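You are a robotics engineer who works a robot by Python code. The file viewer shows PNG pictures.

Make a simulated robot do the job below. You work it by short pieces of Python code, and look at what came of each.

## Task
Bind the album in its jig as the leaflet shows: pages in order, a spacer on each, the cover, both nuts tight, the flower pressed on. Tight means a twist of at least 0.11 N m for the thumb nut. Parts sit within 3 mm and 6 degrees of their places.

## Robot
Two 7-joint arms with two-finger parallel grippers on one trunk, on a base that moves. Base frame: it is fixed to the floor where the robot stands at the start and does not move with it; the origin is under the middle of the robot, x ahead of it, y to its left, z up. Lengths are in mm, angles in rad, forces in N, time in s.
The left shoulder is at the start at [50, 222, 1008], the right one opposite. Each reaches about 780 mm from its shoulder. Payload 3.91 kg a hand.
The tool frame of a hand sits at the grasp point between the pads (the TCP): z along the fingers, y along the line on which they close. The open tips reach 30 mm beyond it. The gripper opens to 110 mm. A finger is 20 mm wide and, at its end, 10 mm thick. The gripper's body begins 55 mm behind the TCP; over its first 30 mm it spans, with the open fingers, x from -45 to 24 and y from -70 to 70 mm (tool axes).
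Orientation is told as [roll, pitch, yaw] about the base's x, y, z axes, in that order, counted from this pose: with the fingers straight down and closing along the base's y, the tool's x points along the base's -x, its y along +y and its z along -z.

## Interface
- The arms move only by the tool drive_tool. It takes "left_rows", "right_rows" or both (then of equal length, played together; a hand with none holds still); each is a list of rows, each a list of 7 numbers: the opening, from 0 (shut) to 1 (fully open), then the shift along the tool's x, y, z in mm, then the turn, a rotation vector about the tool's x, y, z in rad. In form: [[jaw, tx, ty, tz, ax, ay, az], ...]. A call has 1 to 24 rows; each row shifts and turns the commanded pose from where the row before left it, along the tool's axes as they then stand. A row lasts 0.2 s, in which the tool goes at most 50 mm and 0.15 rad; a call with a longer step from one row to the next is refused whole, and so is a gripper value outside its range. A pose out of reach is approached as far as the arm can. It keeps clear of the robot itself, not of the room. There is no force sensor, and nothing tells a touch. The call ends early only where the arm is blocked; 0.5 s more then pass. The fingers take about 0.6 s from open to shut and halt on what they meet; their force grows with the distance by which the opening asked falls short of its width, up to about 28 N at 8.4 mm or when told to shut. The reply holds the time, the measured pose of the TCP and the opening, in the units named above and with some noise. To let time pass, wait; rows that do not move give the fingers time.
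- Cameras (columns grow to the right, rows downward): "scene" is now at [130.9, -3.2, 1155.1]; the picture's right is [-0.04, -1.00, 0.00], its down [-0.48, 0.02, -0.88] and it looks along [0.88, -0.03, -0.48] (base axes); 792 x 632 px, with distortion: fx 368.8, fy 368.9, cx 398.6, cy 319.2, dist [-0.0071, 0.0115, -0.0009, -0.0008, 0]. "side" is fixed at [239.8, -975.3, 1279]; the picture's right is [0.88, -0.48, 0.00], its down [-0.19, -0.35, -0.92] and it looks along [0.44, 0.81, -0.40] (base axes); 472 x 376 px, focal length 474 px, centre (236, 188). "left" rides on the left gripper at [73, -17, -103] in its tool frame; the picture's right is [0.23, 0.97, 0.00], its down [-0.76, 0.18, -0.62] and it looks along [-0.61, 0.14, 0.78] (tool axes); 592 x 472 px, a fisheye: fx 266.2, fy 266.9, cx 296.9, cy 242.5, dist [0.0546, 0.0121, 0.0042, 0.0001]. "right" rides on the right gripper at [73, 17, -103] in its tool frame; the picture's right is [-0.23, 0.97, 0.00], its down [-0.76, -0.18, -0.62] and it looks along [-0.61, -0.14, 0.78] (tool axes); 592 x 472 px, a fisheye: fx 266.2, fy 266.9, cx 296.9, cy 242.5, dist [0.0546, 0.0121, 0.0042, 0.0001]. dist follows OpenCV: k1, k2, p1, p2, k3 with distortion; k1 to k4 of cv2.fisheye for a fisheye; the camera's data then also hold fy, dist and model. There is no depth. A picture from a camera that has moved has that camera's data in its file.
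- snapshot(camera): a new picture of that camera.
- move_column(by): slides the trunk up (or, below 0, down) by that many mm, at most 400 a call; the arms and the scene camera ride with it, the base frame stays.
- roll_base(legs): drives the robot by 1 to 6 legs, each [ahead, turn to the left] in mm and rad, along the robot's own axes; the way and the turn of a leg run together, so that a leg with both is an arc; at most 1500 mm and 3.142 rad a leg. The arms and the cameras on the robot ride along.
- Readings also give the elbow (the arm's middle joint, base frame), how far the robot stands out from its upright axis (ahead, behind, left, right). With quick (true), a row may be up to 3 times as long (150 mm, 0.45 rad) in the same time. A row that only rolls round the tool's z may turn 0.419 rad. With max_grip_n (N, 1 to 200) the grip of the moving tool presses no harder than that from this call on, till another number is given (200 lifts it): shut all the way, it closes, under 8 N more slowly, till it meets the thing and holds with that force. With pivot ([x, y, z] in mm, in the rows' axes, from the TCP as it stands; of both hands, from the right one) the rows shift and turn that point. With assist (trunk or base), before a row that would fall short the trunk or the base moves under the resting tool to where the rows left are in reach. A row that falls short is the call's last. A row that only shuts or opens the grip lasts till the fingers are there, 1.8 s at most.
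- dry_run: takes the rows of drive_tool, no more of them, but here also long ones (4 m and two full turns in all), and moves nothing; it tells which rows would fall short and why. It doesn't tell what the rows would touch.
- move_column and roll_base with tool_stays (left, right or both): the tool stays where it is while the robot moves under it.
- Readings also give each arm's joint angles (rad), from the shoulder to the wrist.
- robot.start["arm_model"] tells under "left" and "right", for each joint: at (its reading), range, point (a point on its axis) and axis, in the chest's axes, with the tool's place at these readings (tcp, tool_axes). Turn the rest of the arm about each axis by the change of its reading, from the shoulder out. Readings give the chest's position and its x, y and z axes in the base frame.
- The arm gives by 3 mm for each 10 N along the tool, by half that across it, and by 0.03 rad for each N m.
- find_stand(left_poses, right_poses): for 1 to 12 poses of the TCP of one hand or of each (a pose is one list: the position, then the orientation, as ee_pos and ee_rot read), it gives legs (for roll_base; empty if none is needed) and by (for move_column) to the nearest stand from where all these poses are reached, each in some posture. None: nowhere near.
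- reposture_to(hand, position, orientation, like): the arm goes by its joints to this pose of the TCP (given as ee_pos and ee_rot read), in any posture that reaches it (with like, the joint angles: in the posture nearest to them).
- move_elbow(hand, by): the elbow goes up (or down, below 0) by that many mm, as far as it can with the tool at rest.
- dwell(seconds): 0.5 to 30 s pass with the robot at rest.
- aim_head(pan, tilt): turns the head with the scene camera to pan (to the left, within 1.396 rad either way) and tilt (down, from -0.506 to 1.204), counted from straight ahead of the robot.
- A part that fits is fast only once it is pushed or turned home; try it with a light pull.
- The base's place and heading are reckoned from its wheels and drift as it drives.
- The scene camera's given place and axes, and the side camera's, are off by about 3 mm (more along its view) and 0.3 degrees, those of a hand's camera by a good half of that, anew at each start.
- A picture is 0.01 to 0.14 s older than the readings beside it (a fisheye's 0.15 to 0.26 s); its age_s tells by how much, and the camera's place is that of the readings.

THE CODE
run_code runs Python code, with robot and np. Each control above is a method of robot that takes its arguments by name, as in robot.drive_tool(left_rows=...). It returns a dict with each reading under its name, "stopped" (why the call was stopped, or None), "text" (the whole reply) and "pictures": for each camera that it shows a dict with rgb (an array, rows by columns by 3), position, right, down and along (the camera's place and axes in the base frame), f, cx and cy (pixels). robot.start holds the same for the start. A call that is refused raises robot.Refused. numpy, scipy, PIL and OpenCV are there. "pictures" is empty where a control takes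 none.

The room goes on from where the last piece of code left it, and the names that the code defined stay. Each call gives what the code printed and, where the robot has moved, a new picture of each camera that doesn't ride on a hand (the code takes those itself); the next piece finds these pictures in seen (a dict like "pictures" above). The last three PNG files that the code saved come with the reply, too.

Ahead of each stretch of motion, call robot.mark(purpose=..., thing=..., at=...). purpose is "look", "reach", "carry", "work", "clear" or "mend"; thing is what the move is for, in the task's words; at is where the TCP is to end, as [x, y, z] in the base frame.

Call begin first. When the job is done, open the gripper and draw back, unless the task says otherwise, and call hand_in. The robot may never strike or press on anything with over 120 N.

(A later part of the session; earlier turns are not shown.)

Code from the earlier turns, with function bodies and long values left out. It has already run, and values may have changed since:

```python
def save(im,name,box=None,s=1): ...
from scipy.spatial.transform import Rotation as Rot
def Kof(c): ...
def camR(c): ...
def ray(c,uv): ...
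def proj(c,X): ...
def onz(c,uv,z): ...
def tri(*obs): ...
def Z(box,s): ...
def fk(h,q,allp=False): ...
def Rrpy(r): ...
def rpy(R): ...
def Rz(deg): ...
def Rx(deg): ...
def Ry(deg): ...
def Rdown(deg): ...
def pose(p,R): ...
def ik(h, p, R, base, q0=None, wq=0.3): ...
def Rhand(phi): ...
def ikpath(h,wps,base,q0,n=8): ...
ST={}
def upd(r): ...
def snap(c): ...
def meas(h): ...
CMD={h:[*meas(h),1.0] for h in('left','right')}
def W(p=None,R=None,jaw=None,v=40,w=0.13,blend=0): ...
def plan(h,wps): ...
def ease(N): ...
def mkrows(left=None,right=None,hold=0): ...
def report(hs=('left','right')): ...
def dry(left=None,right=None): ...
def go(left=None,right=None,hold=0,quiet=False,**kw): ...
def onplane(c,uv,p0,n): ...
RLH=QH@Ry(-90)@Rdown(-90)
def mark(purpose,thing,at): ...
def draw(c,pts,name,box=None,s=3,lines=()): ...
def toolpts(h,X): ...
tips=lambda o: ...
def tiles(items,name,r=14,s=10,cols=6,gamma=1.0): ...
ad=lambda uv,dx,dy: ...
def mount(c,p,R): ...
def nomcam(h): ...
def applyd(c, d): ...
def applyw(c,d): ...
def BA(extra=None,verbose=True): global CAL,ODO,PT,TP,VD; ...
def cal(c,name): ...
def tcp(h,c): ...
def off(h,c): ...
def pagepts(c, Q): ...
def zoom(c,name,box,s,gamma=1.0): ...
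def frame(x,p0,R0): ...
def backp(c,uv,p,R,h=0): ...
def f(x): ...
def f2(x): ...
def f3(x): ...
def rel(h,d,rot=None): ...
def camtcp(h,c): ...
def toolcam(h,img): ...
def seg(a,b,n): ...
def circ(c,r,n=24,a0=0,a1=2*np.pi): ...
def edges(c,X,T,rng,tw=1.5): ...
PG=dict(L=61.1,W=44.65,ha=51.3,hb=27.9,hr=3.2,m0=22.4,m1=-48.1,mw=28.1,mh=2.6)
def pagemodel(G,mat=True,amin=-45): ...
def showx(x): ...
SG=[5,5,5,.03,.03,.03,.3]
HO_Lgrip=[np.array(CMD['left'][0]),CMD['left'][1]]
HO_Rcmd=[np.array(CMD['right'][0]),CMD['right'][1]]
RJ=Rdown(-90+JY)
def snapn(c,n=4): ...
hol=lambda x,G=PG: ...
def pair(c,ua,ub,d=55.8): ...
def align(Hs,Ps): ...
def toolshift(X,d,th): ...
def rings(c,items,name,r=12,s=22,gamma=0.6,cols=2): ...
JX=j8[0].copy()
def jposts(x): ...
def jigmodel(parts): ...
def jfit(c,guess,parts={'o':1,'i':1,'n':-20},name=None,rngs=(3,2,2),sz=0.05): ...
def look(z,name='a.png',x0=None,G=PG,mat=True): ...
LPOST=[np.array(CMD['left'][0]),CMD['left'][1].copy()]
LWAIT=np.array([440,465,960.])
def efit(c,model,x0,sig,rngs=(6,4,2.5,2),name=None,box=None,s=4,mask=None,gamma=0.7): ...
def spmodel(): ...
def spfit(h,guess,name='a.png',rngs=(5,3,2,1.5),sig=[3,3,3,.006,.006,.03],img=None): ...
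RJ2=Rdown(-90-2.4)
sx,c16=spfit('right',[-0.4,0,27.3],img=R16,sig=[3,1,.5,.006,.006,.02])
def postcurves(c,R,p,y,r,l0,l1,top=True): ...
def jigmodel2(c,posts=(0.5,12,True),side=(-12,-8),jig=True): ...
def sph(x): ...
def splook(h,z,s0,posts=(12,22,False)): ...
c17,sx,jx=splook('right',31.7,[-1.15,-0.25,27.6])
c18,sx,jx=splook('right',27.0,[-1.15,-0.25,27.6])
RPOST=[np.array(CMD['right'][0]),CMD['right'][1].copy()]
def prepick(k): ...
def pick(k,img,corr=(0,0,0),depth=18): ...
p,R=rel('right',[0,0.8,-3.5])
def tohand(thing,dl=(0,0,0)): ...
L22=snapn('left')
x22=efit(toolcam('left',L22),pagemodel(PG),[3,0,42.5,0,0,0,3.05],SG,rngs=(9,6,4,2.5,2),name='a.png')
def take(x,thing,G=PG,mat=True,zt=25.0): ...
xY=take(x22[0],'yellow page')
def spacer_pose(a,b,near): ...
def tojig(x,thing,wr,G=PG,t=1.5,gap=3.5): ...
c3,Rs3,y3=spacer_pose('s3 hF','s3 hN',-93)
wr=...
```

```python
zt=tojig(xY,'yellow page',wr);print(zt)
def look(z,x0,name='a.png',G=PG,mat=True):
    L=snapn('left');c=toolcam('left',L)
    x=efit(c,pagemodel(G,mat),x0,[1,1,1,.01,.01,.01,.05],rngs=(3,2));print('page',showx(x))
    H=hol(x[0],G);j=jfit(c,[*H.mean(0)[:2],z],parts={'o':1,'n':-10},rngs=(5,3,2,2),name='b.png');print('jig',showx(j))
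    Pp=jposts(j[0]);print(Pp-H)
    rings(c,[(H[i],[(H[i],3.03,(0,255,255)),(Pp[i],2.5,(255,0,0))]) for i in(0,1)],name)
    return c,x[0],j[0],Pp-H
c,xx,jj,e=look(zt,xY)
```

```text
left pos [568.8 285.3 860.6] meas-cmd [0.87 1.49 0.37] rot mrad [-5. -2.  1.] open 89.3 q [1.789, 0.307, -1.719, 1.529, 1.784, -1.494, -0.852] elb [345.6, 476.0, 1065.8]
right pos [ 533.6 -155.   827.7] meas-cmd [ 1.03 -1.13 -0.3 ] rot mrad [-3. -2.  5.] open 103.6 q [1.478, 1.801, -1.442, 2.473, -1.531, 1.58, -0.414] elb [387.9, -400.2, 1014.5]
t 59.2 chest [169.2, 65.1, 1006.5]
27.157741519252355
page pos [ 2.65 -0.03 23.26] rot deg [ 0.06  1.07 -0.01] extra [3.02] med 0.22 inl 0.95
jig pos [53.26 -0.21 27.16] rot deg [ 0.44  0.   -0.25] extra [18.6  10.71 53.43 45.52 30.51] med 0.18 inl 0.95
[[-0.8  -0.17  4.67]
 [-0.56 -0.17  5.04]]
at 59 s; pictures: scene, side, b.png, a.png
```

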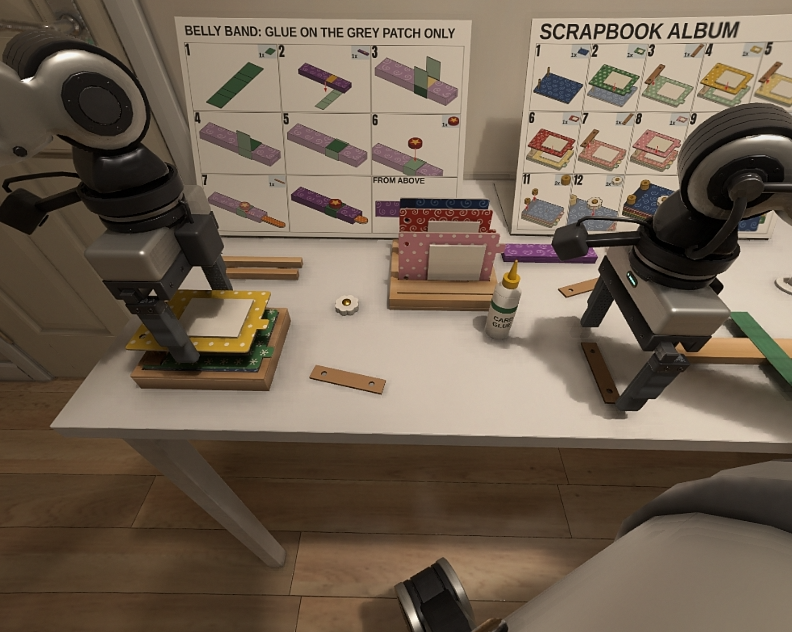

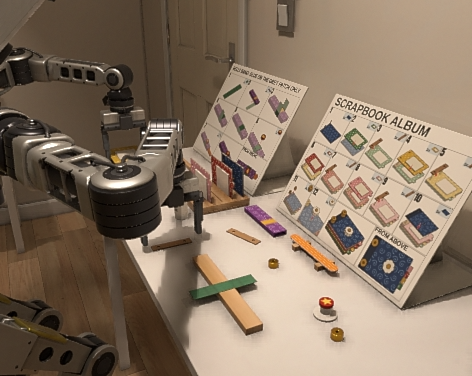

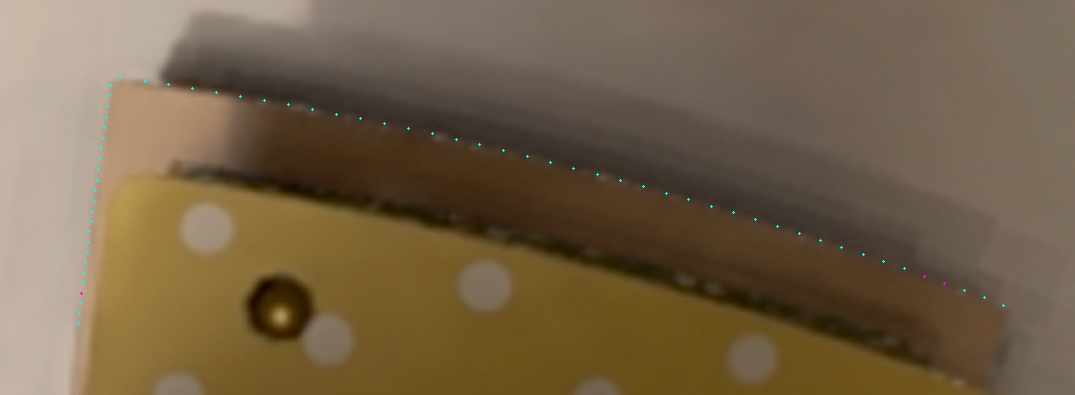

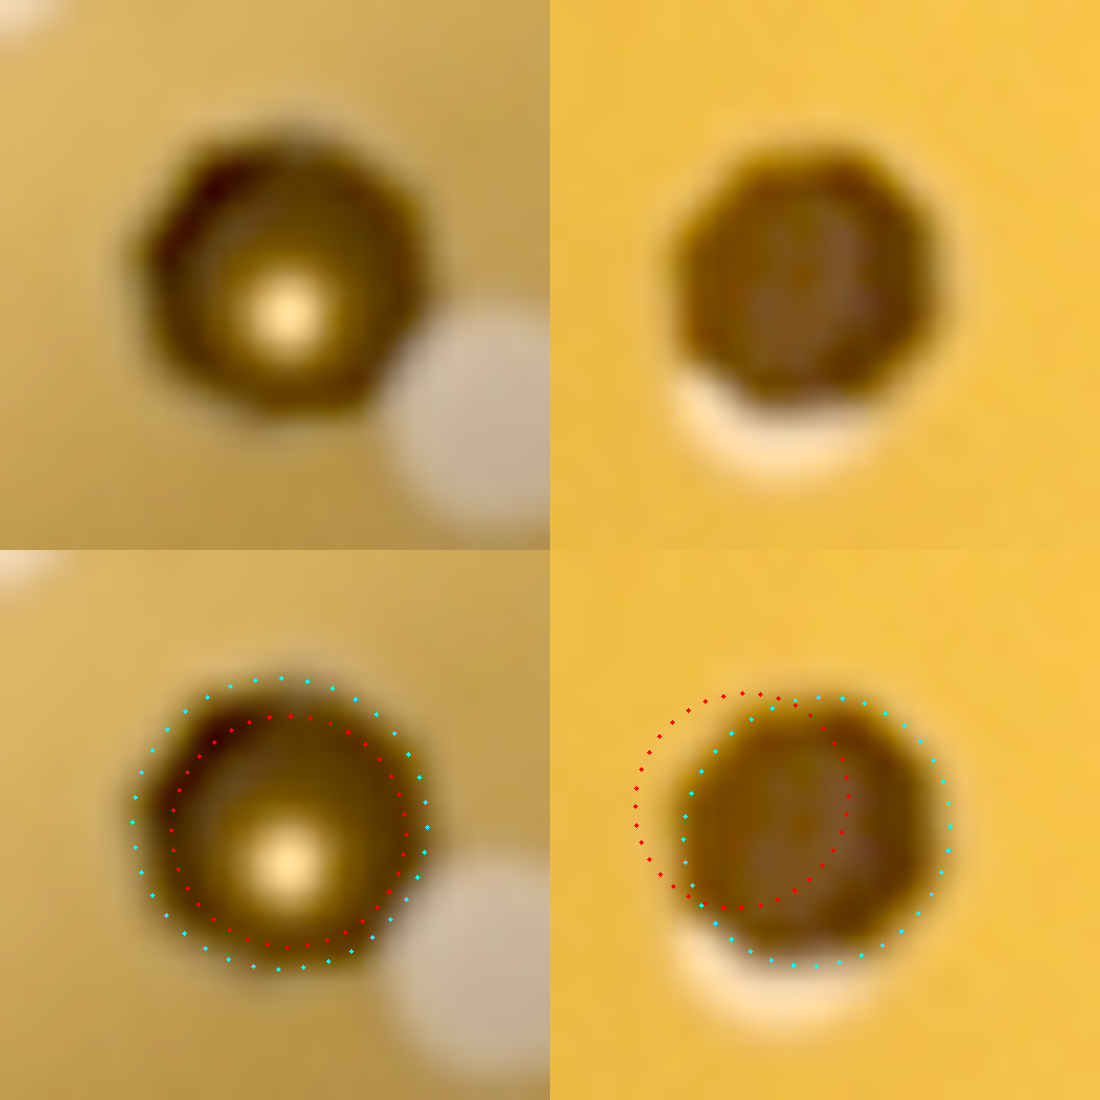

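```python
p,R=rel('left',[-0.85,0.3,2.2]);go(left=[W(p,R,v=10)],hold=2)
c,xx,jj,e=look(zt-2.2,xY)
```

```text
left pos [569.1 284.2 859. ] meas-cmd [0.91 1.25 0.97] rot mrad [-5. -2.  1.] open 89.3 q [1.785, 0.304, -1.719, 1.529, 1.78, -1.492, -0.846] elb [349.1, 471.1, 1066.7]
t 59.9 chest [169.2, 65.1, 1006.5]
page pos [ 2.68 -0.04 23.25] rot deg [0.03 1.02 0.01] extra [3.04] med 0.19 inl 0.98
jig pos [54.1  -0.14 24.96] rot deg [ 0.44  0.   -0.21] extra [18.6  10.71 53.43 45.52 30.51] med 0.12 inl 0.98
[[ 0.02 -0.11  2.42]
 [ 0.23 -0.11  2.82]]
at 60 s; pictures: scene, side, b.png, a.png
```

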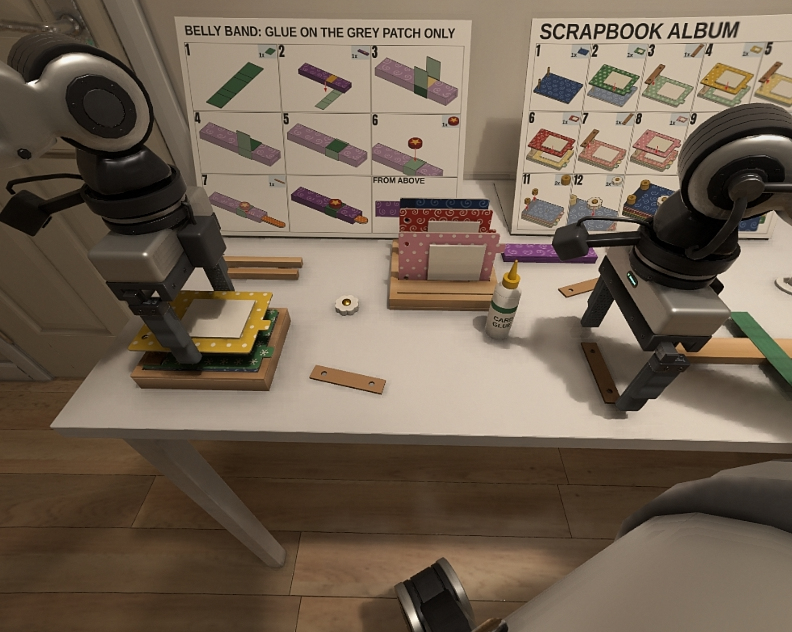

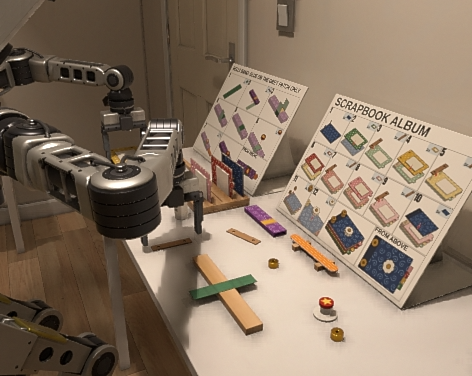

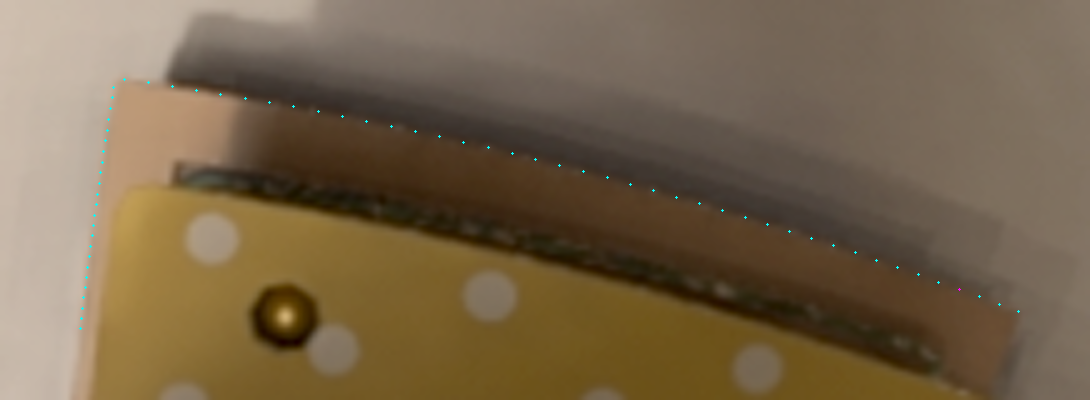

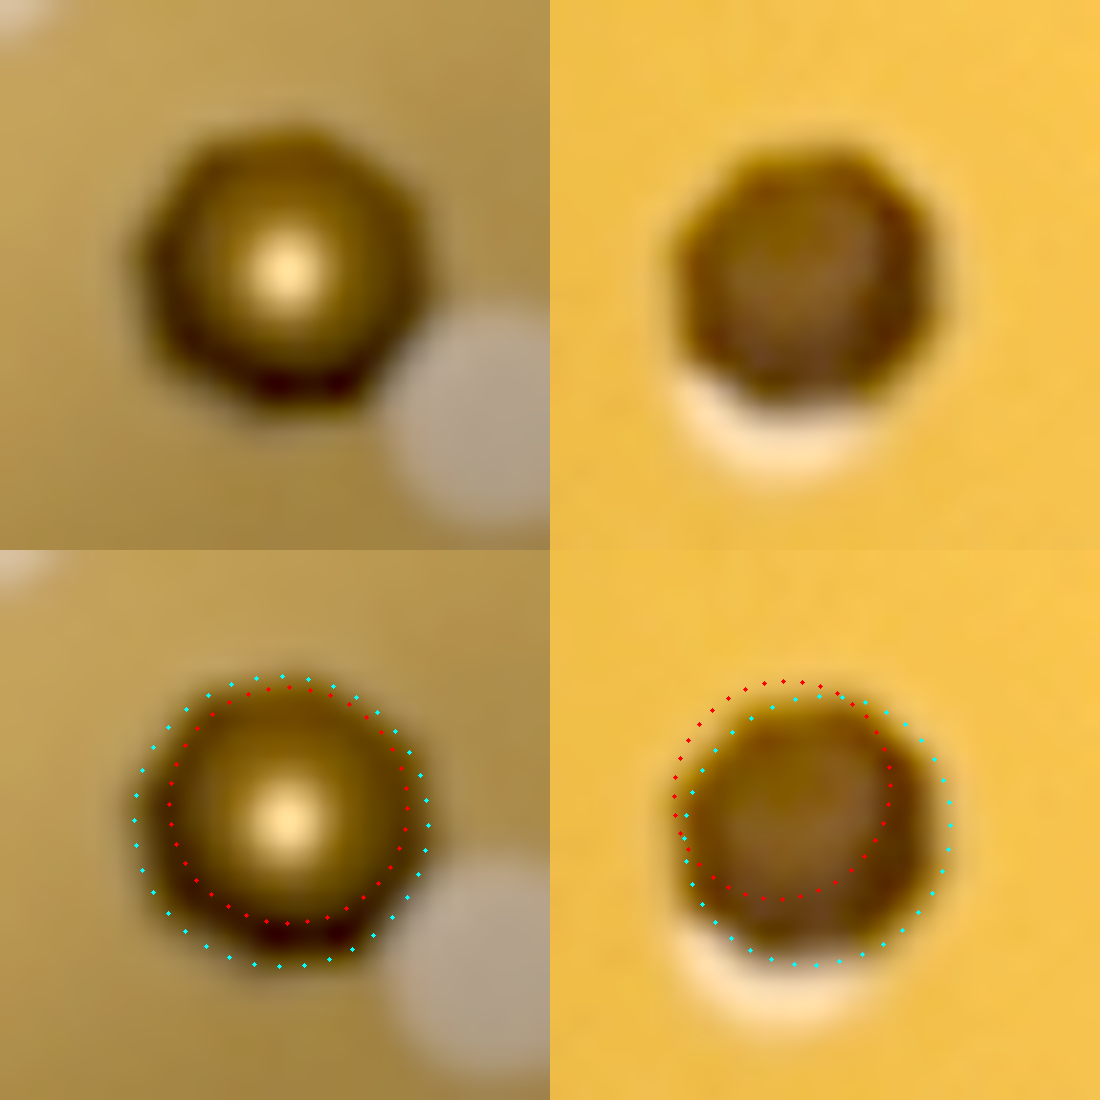

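```python
def thread(z,x0,zend,thing,d=(0,0.15),G=PG,mat=True,first=4.8):
    p,R=rel('left',[d[0],d[1],first]);go(left=[W(p,R,v=2)],hold=2,quiet=True)
    c,xx,jj,e=look(z-first,x0,G=G,mat=mat)
    dz=hol(xx,G)[:,2]-hol(x0,G)[:,2];print('hole rise',dz)
    if np.abs(dz).max()>1.0: print('NOT through');return False
    p,R=rel('left',[-0.2,0.3,z-first-zend]);mark('carry',thing,p);go(left=[W(p,R,v=7)],hold=2)
    L=snapn('left');c=toolcam('left',L)
    x=efit(c,pagemodel(G,mat),x0,SG,rngs=(3,2),name='b.png');print('page',showx(x))
    j=jfit(c,[jj[0],jj[1],zend],parts={'o':1,'n':-20,'f':-10},sz=2);print('jig',showx(j))
    return True
ok=thread(zt-2.2,xx,3.4,'yellow page')
sx,c=spfit('right',[0,0,45],name='c.png')
```

```text
page pos [ 2.72 -0.04 23.15] rot deg [0.12 1.12 0.02] extra [3.21] med 0.18 inl 0.92
jig pos [54.28 -0.43 20.16] rot deg [ 0.44  0.   -0.19] extra [18.6  10.71 53.43 45.52 30.51] med 0.09 inl 0.97
[[ 0.17 -0.41 -2.15]
 [ 0.37 -0.41 -1.83]]
hole rise [-0.23 -0.15]
left pos [570.  283.8 839.4] meas-cmd [1.37 1.07 2.93] rot mrad [-2. -1.  3.] open 89.3 q [1.749, 0.297, -1.737, 1.525, 1.749, -1.466, -0.843] elb [352.2, 469.3, 1056.2]
t 62.5 chest [168.9, 65.2, 1006.5]
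page pos [ 2.77 -0.05 22.45] rot deg [ 0.29  7.2  -0.17] extra [3.35] med 0.21 inl 0.93
jig pos [54.14 -0.06  2.39] rot deg [ 0.44  0.   -0.16] extra [18.6  10.71 53.43 45.52 30.51] med 0.08 inl 0.88
spacer pos [ 1.02 -1.52 44.75] rot deg [-0.27 -0.34  0.05] extra [41.9   9.    3.    2.19] med 0.14 inl 1.00
at 63 s; pictures: scene, side, a.png, b.png, c.png
```

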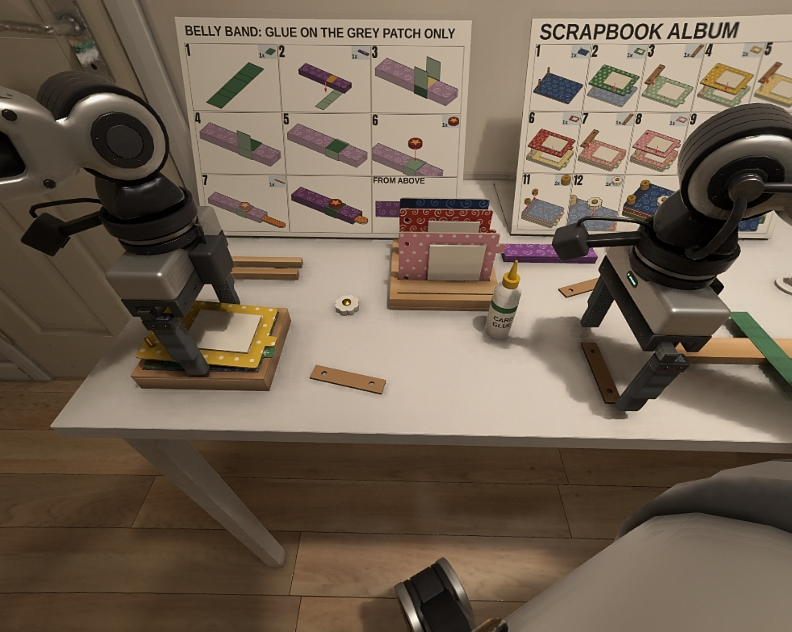

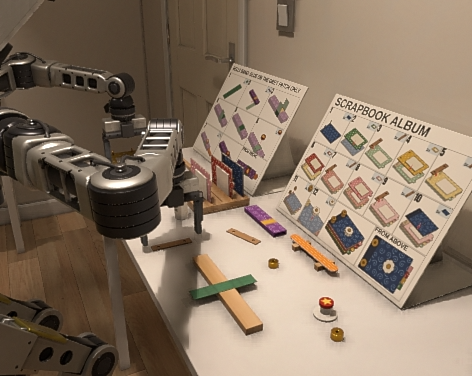

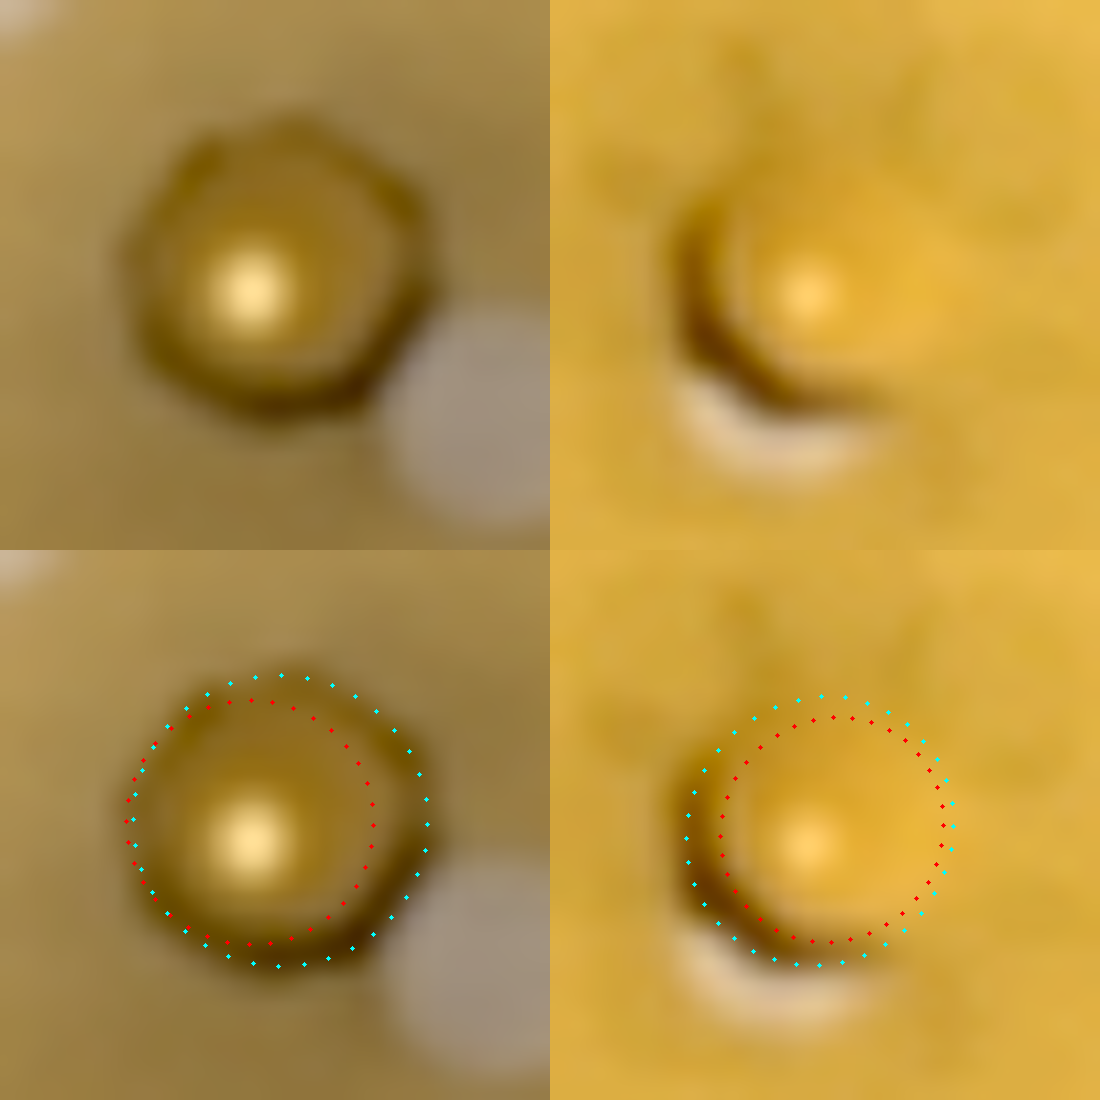

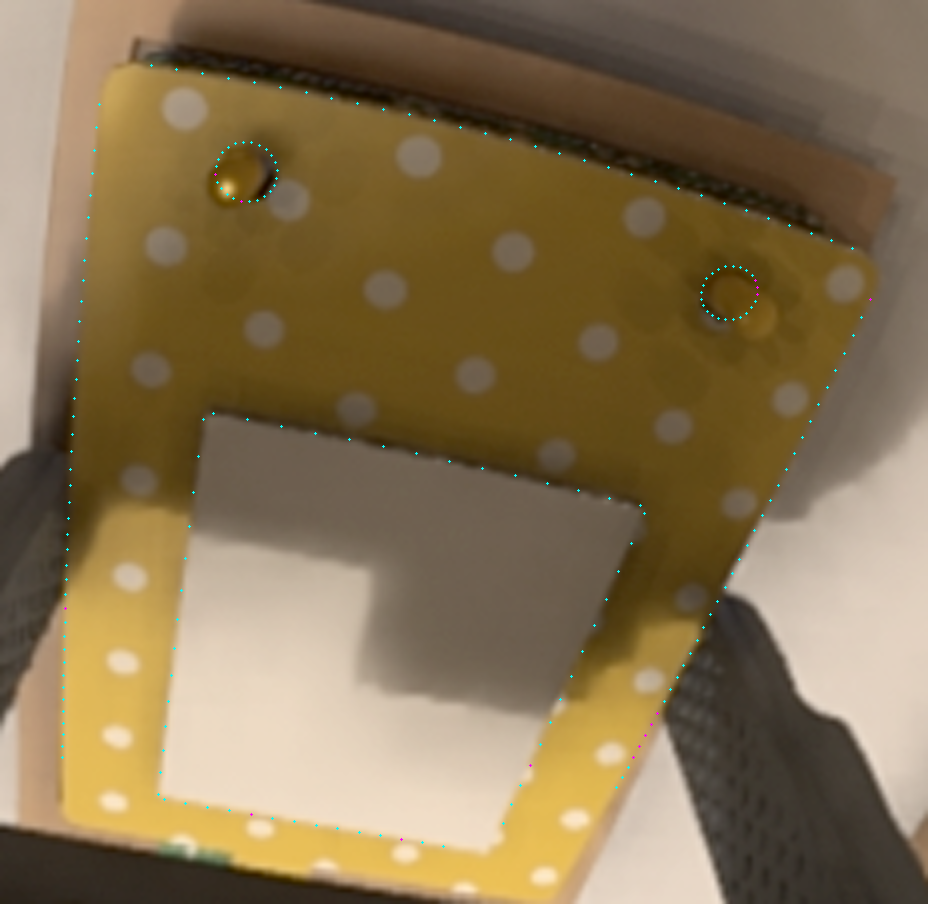

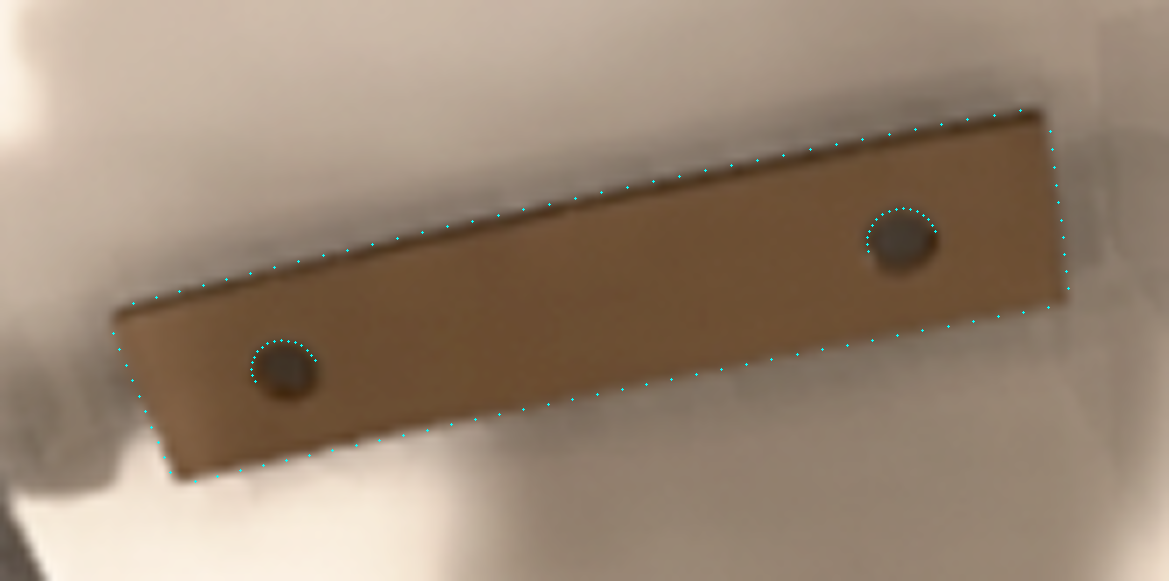

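```python
mark('clear','yellow page',LWAIT)
go(left=[W(jaw=102/110)],hold=3,max_grip_n=200)
L=snapn('left');c=toolcam('left',L)
x=efit(c,pagemodel(PG),[3,0,26.3,0,0,0,3.05],SG,name='b.png');print('page',showx(x))
j=jfit(c,[54.1,0,2.4],parts={'o':1,'n':-20,'f':-10},sz=2);print('jig',showx(j));print(hol(x[0])-jposts(j[0]))
```

```text
left pos [570.1 282.6 837. ] meas-cmd [ 1.47 -0.13  0.53] rot mrad [-2.  3. -6.] open 102.4 q [1.747, 0.295, -1.737, 1.527, 1.747, -1.464, -0.848] elb [351.1, 469.6, 1054.9]
t 63.7 chest [169.2, 65.1, 1006.5]
page pos [ 4.44 -0.17 27.25] rot deg [ 0.51  0.85 -0.74] extra [3.23] med 0.15 inl 0.90
jig pos [55.31 -1.09  3.8 ] rot deg [ 0.45  0.01 -0.64] extra [18.6  10.71 53.43 45.52 30.51] med 0.08 inl 0.95
[[ 0.36  0.26 22.66]
 [ 0.47  0.26 22.71]]
at 64 s; pictures: scene, side, b.png
```

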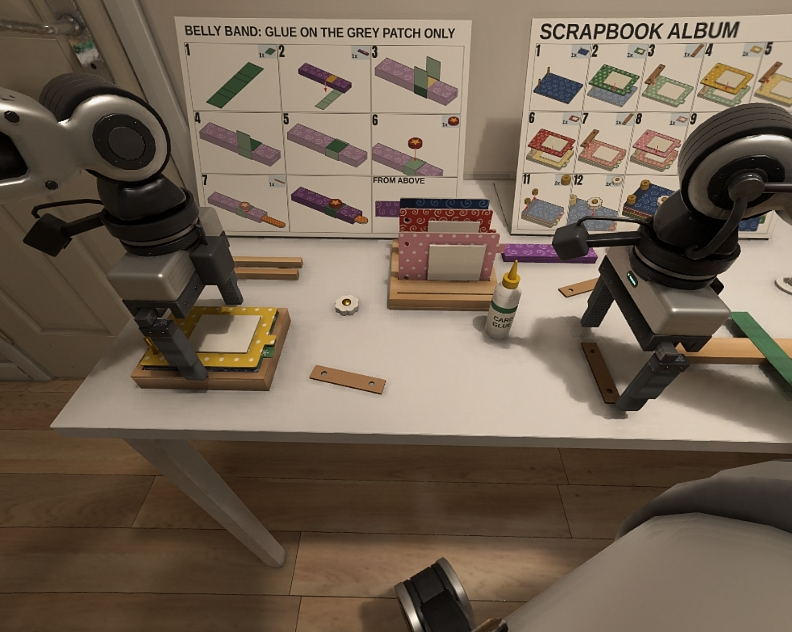

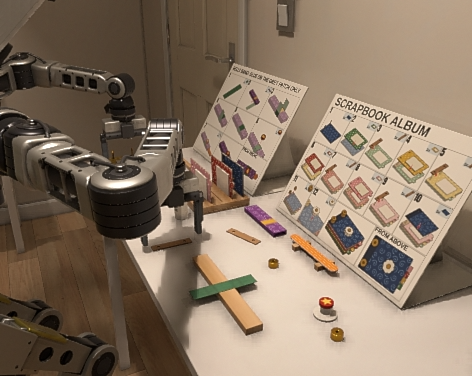

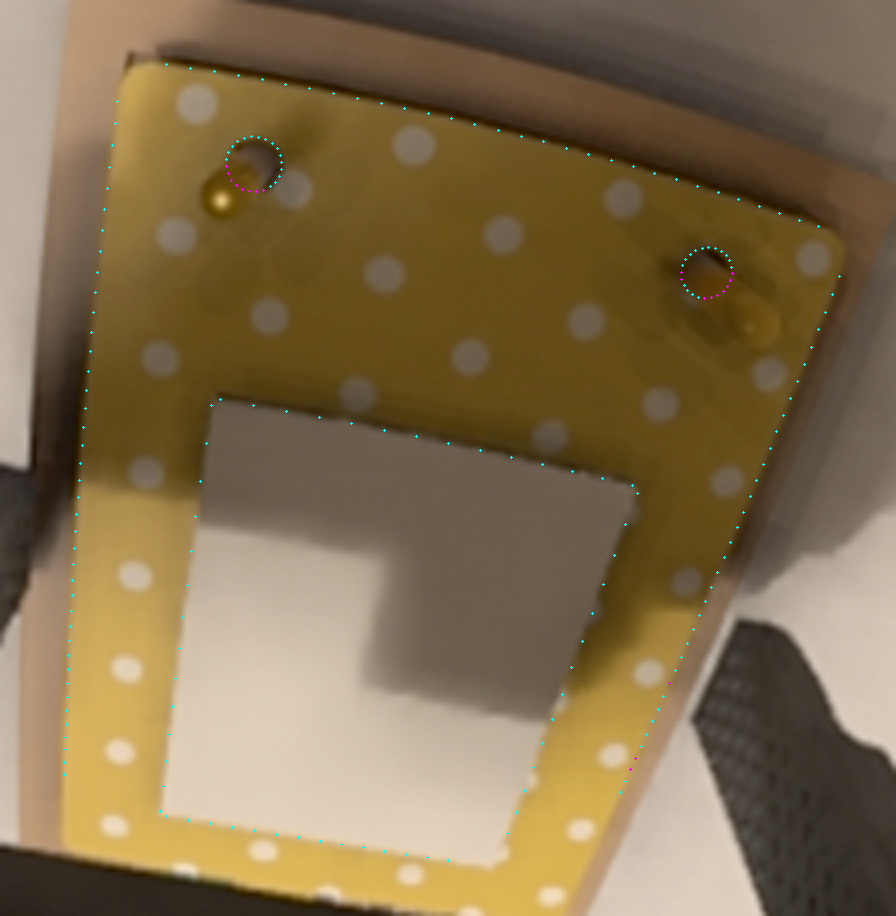

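```python
def leave_and_reach(sx,thing):
    p0=CMD['left'][0]
    pg,Rg=rel('right',[sx[0],sx[1],sx[2]-27.6],[0,0,sx[5]])
    mark('reach','spacer',pg)
    go(left=[W(p0+[0,0,75],v=30,blend=25),W(LWAIT,RJ,jaw=1.0)],right=[W(pg,Rg,v=6)],hold=2)
    return spfit('right',[0,0,27.6])
sx,c=leave_and_reach(sx,'yellow page')
```

```text
left pos [442.3 467.2 959.7] meas-cmd [ 2.3  2.2 -0.3] rot mrad [-1. -1. -5.] open 107.2 q [2.0, 0.953, -1.644, 1.801, 1.881, -1.778, -1.183] elb [177.4, 568.0, 1084.1]
right pos [ 530.6 -154.3  809.4] meas-cmd [-0.5  -1.53 -1.45] rot mrad [-1. -2.  4.] open 103.6 q [1.489, 1.803, -1.531, 2.484, -1.592, 1.534, -0.407] elb [386.4, -404.0, 1009.1]
t 66.2 chest [169.2, 65.1, 1006.7]
spacer pos [ 0.04  1.07 28.32] rot deg [-0.23 -0.53  0.06] extra [41.9   9.    2.96  2.25] med 0.15 inl 0.97
at 66 s; pictures: scene, side, a.png
```

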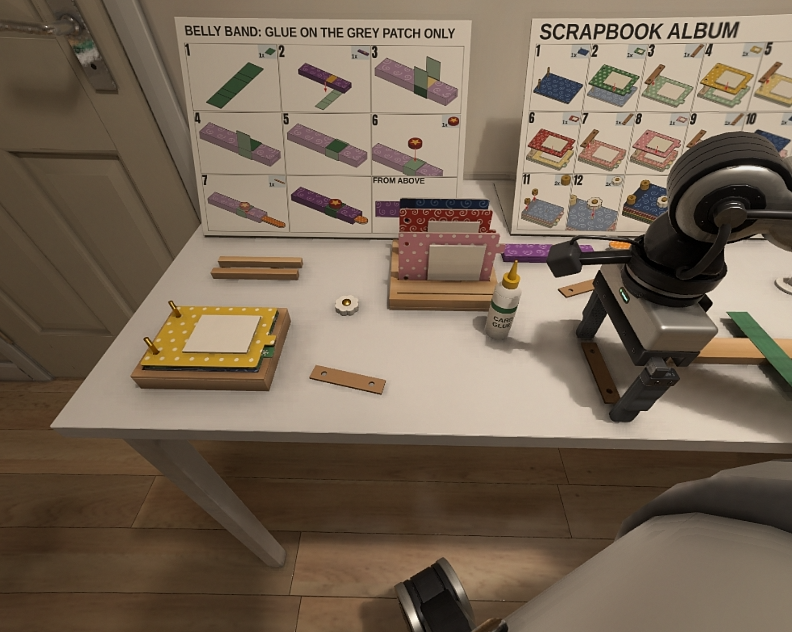

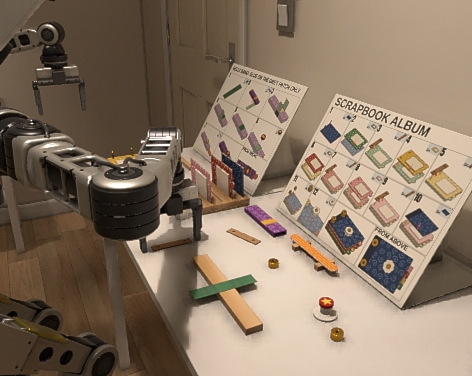

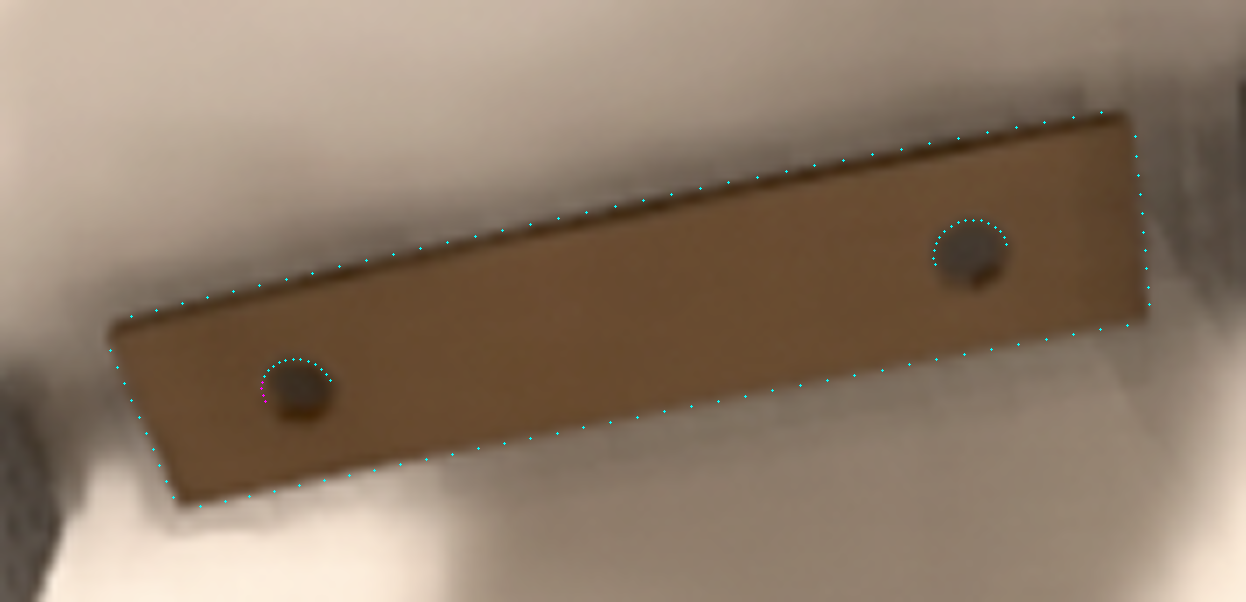

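```python
def sp_close(sx):
    p,R=rel('right',[0,0.5*sx[1],np.clip(sx[2]-27.6,-.5,.8)])
    go(right=[W(p,jaw=74/110)],hold=3,max_grip_n=14)
    assert 81.5<ST['right_opening']<85
    s,c=spfit('right',[sx[0],0,27.7],sig=[2,.5,.3,.004,.004,.02],name=None);return s
def sp_target(s,gap=3.5):
    # RPOST: post tops at right tool (-1.6,0.3,26.9)
    return RPOST[0]+RJ2@(np.array([-1.6,0.3,26.9])-s[:3]-[0,0,2.1+gap]),s[2]+2.1+gap
s=sp_close(sx)
rp,zt=sp_target(s);p0=CMD['right'][0]
wr=[W(p0+[0,10,125],v=35,blend=50),W([545,40,940],v=48,blend=40),W(rp+[0,-25,25],RJ2,v=48,blend=18),W(rp,v=15)]
mark('carry','spacer',rp)
go(right=wr,hold=2)
def splook(h,z,s0):
    img=snapn(h);sx,c=spfit(h,s0,img=img,sig=[1,.5,.15,.003,.003,.01],rngs=(3,2,1.5),name=None)
    Hs=sph(sx)
    xb=efit(c,jigmodel2(c,posts=None,side=(-2,-2)),[*Hs.mean(0)[:2],z,0,0,0,2.5,30.5],[2,2,1,.003,.003,.02,.001,.001],rngs=(4,2.5,2,1.5),name='b.png',s=6,box=(210,100,420,220));print('jig',showx(xb))
    Pp=sph(xb[0]);print(Pp-Hs)
    rings(c,[(Hs[i],[(Hs[i],3.2,(0,255,255)),(Pp[i],2.5,(255,0,0))]) for i in(0,1)],'a.png',r=11,s=23)
    return c,sx,xb[0]
c,s,jx=splook('right',zt,s[:3])
```

```text
right pos [ 533.  -153.5  809.8] meas-cmd [ 1.37 -0.7  -0.33] rot mrad [-1. -2.  4.] open 83.7 q [1.489, 1.801, -1.529, 2.48, -1.592, 1.534, -0.408] elb [386.4, -404.0, 1009.1]
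t 68.0 chest [169.2, 65.1, 1006.7]
spacer pos [ 0.47 -0.24 27.68] rot deg [-0.1  -0.18 -0.05] extra [41.9   9.    3.08  2.2 ] med 0.15 inl 0.95
right pos [569.9 337.7 866.9] meas-cmd [-2.28 -1.54  0.72] rot mrad [-1.  3.  2.] open 83.7 q [1.651, -0.091, -1.508, 1.052, -1.525, 1.66, 0.052] elb [554.9, 51.8, 1031.8]
t 71.9 chest [169.4, 64.0, 1006.7]
spacer pos [ 0.46 -0.08 27.68] rot deg [-0.06 -0.07 -0.08] extra [41.9   9.    2.99  2.14] med 0.21 inl 0.71
jig pos [-1.44  1.03 34.22] rot deg [-0.03 -0.02 -0.13] extra [ 2.5 30.5] med 0.10 inl 0.99
[[-1.93  1.11  6.52]
 [-1.87  1.11  6.56]]
at 72 s; pictures: scene, side, b.png, a.png
```

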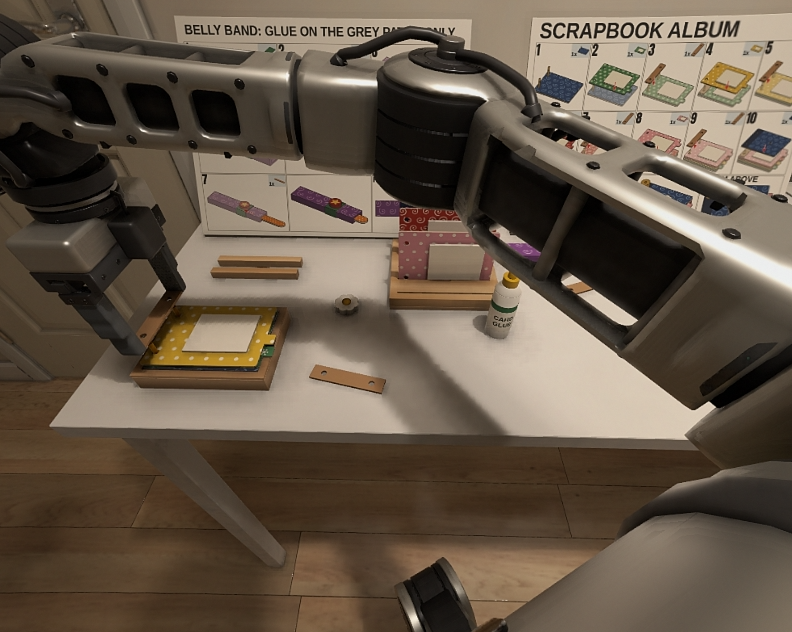

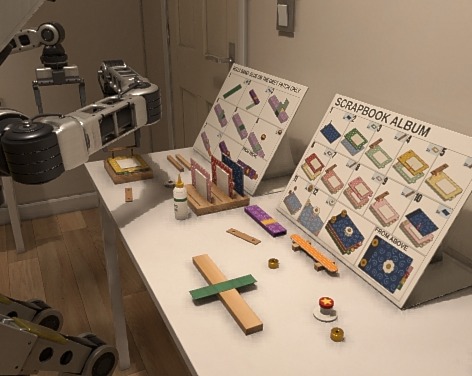

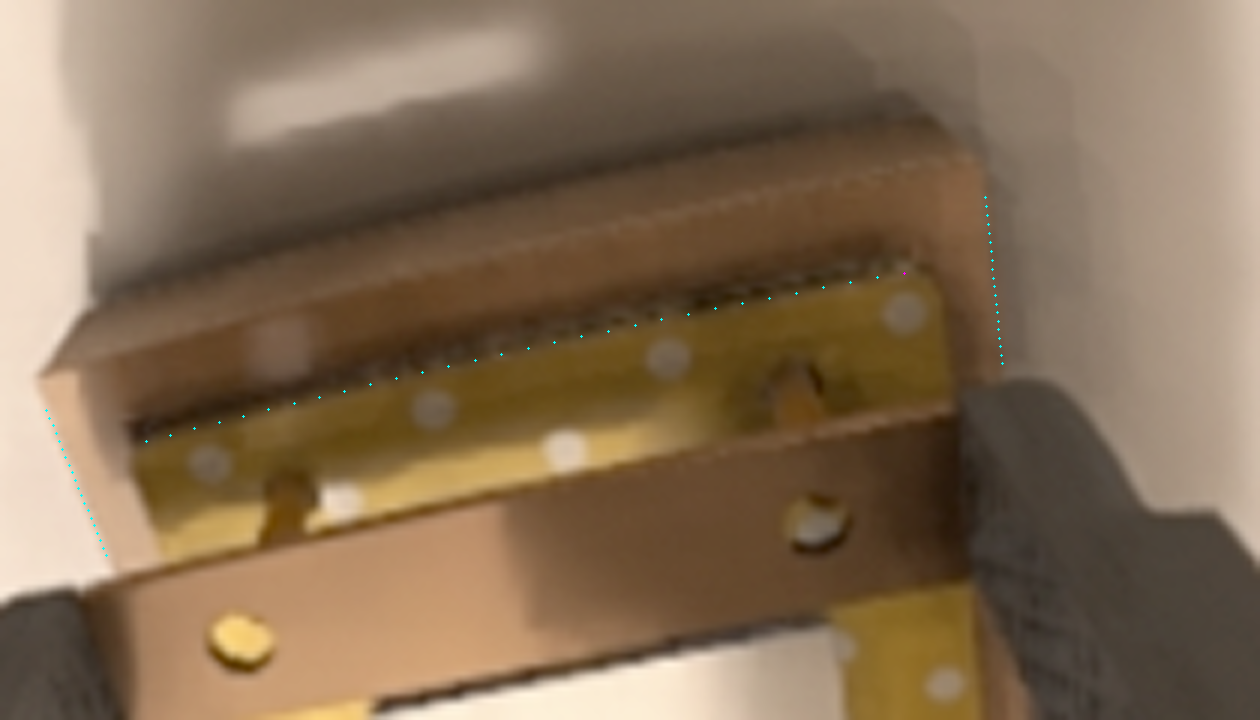

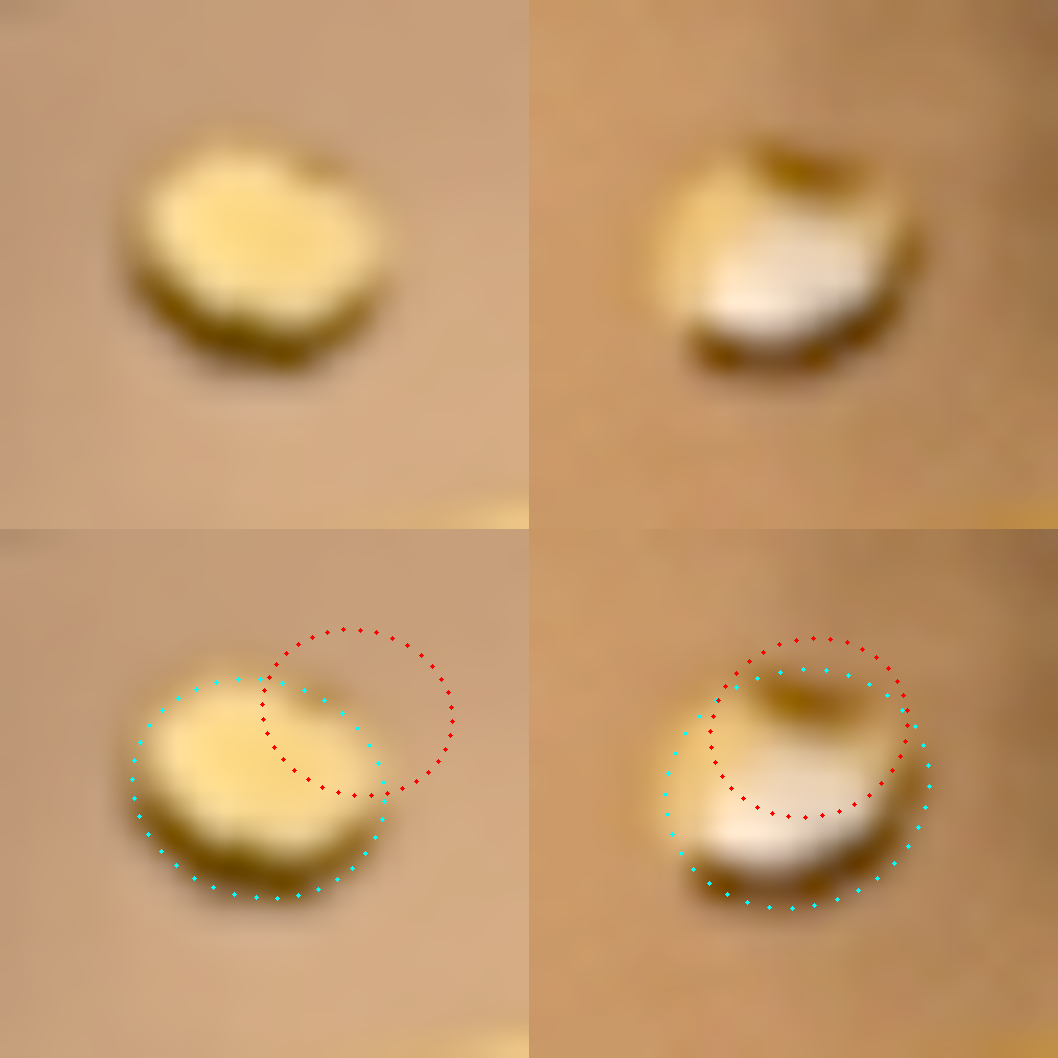

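```python
def jigmodel3(side=(-2,-2)):
    def m(x):
        R=Rot.from_rotvec(x[3:6]).as_matrix();ao,ai,wo,wi,h=JX[6:11];hb=x[6]
        S=[seg((ao,-wo+3,hb),(ao,wo-3,hb),30),seg((ao-1,-wo,h),(side[0],-wo,h),24),seg((ao-1,wo,h),(side[1],wo,h),24),seg((ao,-wo,h+2),(ao,-wo,hb-2),16),seg((ao,wo,h+2),(ao,wo,hb-2),12)]
        return np.vstack([a for a,b in S])@R.T+x[:3],np.vstack([b for a,b in S])@R.T
    return m
for cc,g in((c16,[16.3,0.1,38.4]),(c17,[-1.5,-0.3,31.4]),(c18,[-1.6,0.3,26.9])):
    x=efit(cc,jigmodel3(),[*g,0,0,0,52.5],[1,1,.5,.003,.003,.01,1.5],rngs=(3,2,1.5));print(showx(x))
x=efit(c,jigmodel3(),[1,1.3,34,0,0,0,x[0][6]],[2,2,1,.003,.003,.01,.001],rngs=(3,2,1.5),name='b.png',s=6,box=(210,100,420,220));print(showx(x))
```

```text
pos [16.22 -0.23 38.26] rot deg [-0.   -0.05 -0.46] extra [51.01] med 0.10 inl 0.95
pos [-2.12 -0.65 31.27] rot deg [ 0.01 -0.02 -0.31] extra [53.6] med 0.09 inl 0.91
pos [-2.15  0.08 26.75] rot deg [ 0.04 -0.02 -0.29] extra [53.61] med 0.13 inl 0.91
pos [ 1.41  1.01 34.27] rot deg [-0.02 -0.02 -0.18] extra [53.61] med 0.09 inl 0.98
at 72 s; pictures: b.png
```

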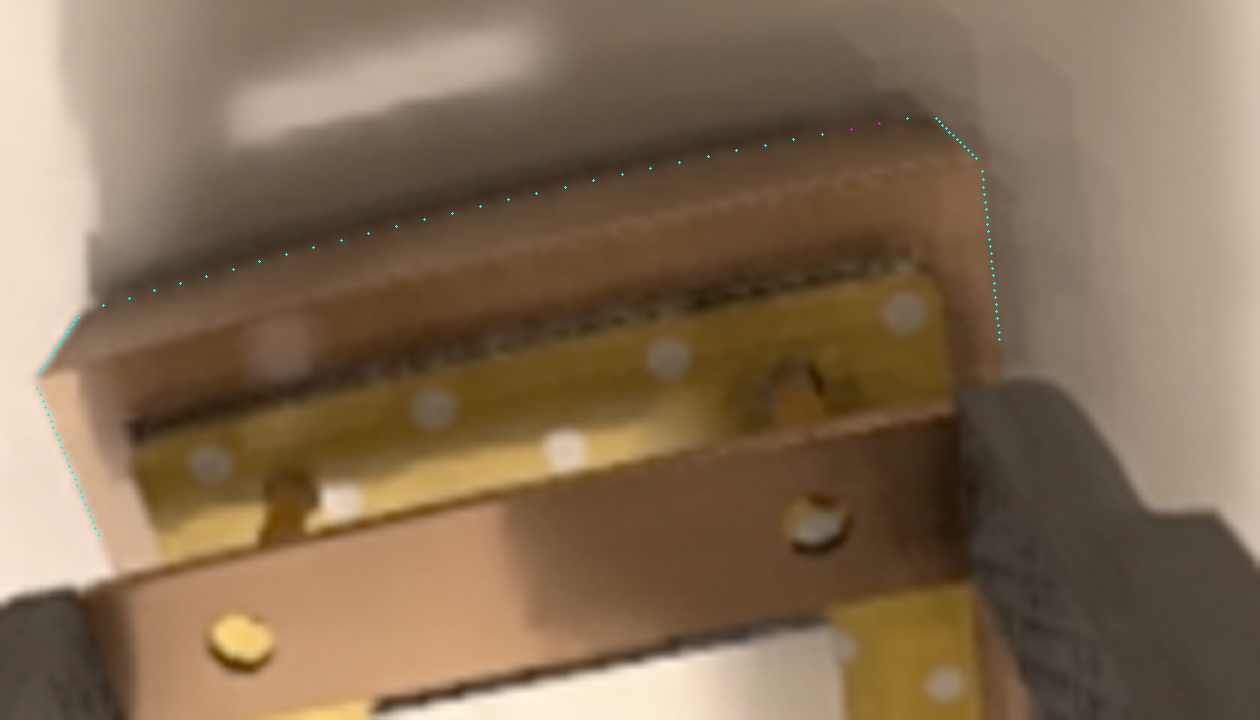

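```python
def splook(h,z,s0):
    img=snapn(h);sx,c=spfit(h,s0,img=img,sig=[1,.5,.15,.003,.003,.01],rngs=(3,2,1.5),name=None)
    Hs=sph(sx)
    xb=efit(c,jigmodel3(),[*Hs.mean(0)[:2],z,0,0,0,53.6],[2,2,1,.003,.003,.01,.001],rngs=(4,2.5,2,1.5),name='b.png',s=6,box=(210,100,420,220));print('jig',showx(xb))
    Pp=sph(xb[0])+[0.5,0.25,0];print(Pp-Hs)
    rings(c,[(Hs[i],[(Hs[i],3.2,(0,255,255)),(Pp[i],2.5,(255,0,0))]) for i in(0,1)],'a.png',r=11,s=23)
    return c,sx,xb[0]
p,R=rel('right',[1.0,1.3,2.7]);go(right=[W(p,R,v=9)],hold=2)
c,s,jx=splook('right',31.4,s[:3])
```

```text
right pos [571.8 338.9 861.9] meas-cmd [-1.72 -1.29 -1.58] rot mrad [-1.  2. -0.] open 83.7 q [1.646, -0.096, -1.513, 1.04, -1.529, 1.655, 0.044] elb [552.0, 48.7, 1026.4]
t 72.6 chest [169.3, 64.0, 1006.7]
spacer pos [ 0.49 -0.29 27.7 ] rot deg [-0.08 -0.03 -0.17] extra [41.9   9.    3.25  2.06] med 0.16 inl 0.86
jig pos [ 0.23 -1.11 31.01] rot deg [-0.01 -0.03 -0.28] extra [53.6] med 0.08 inl 0.94
[[ 0.19 -0.57  3.28]
 [ 0.29 -0.57  3.34]]
at 73 s; pictures: scene, side, b.png, a.png
```

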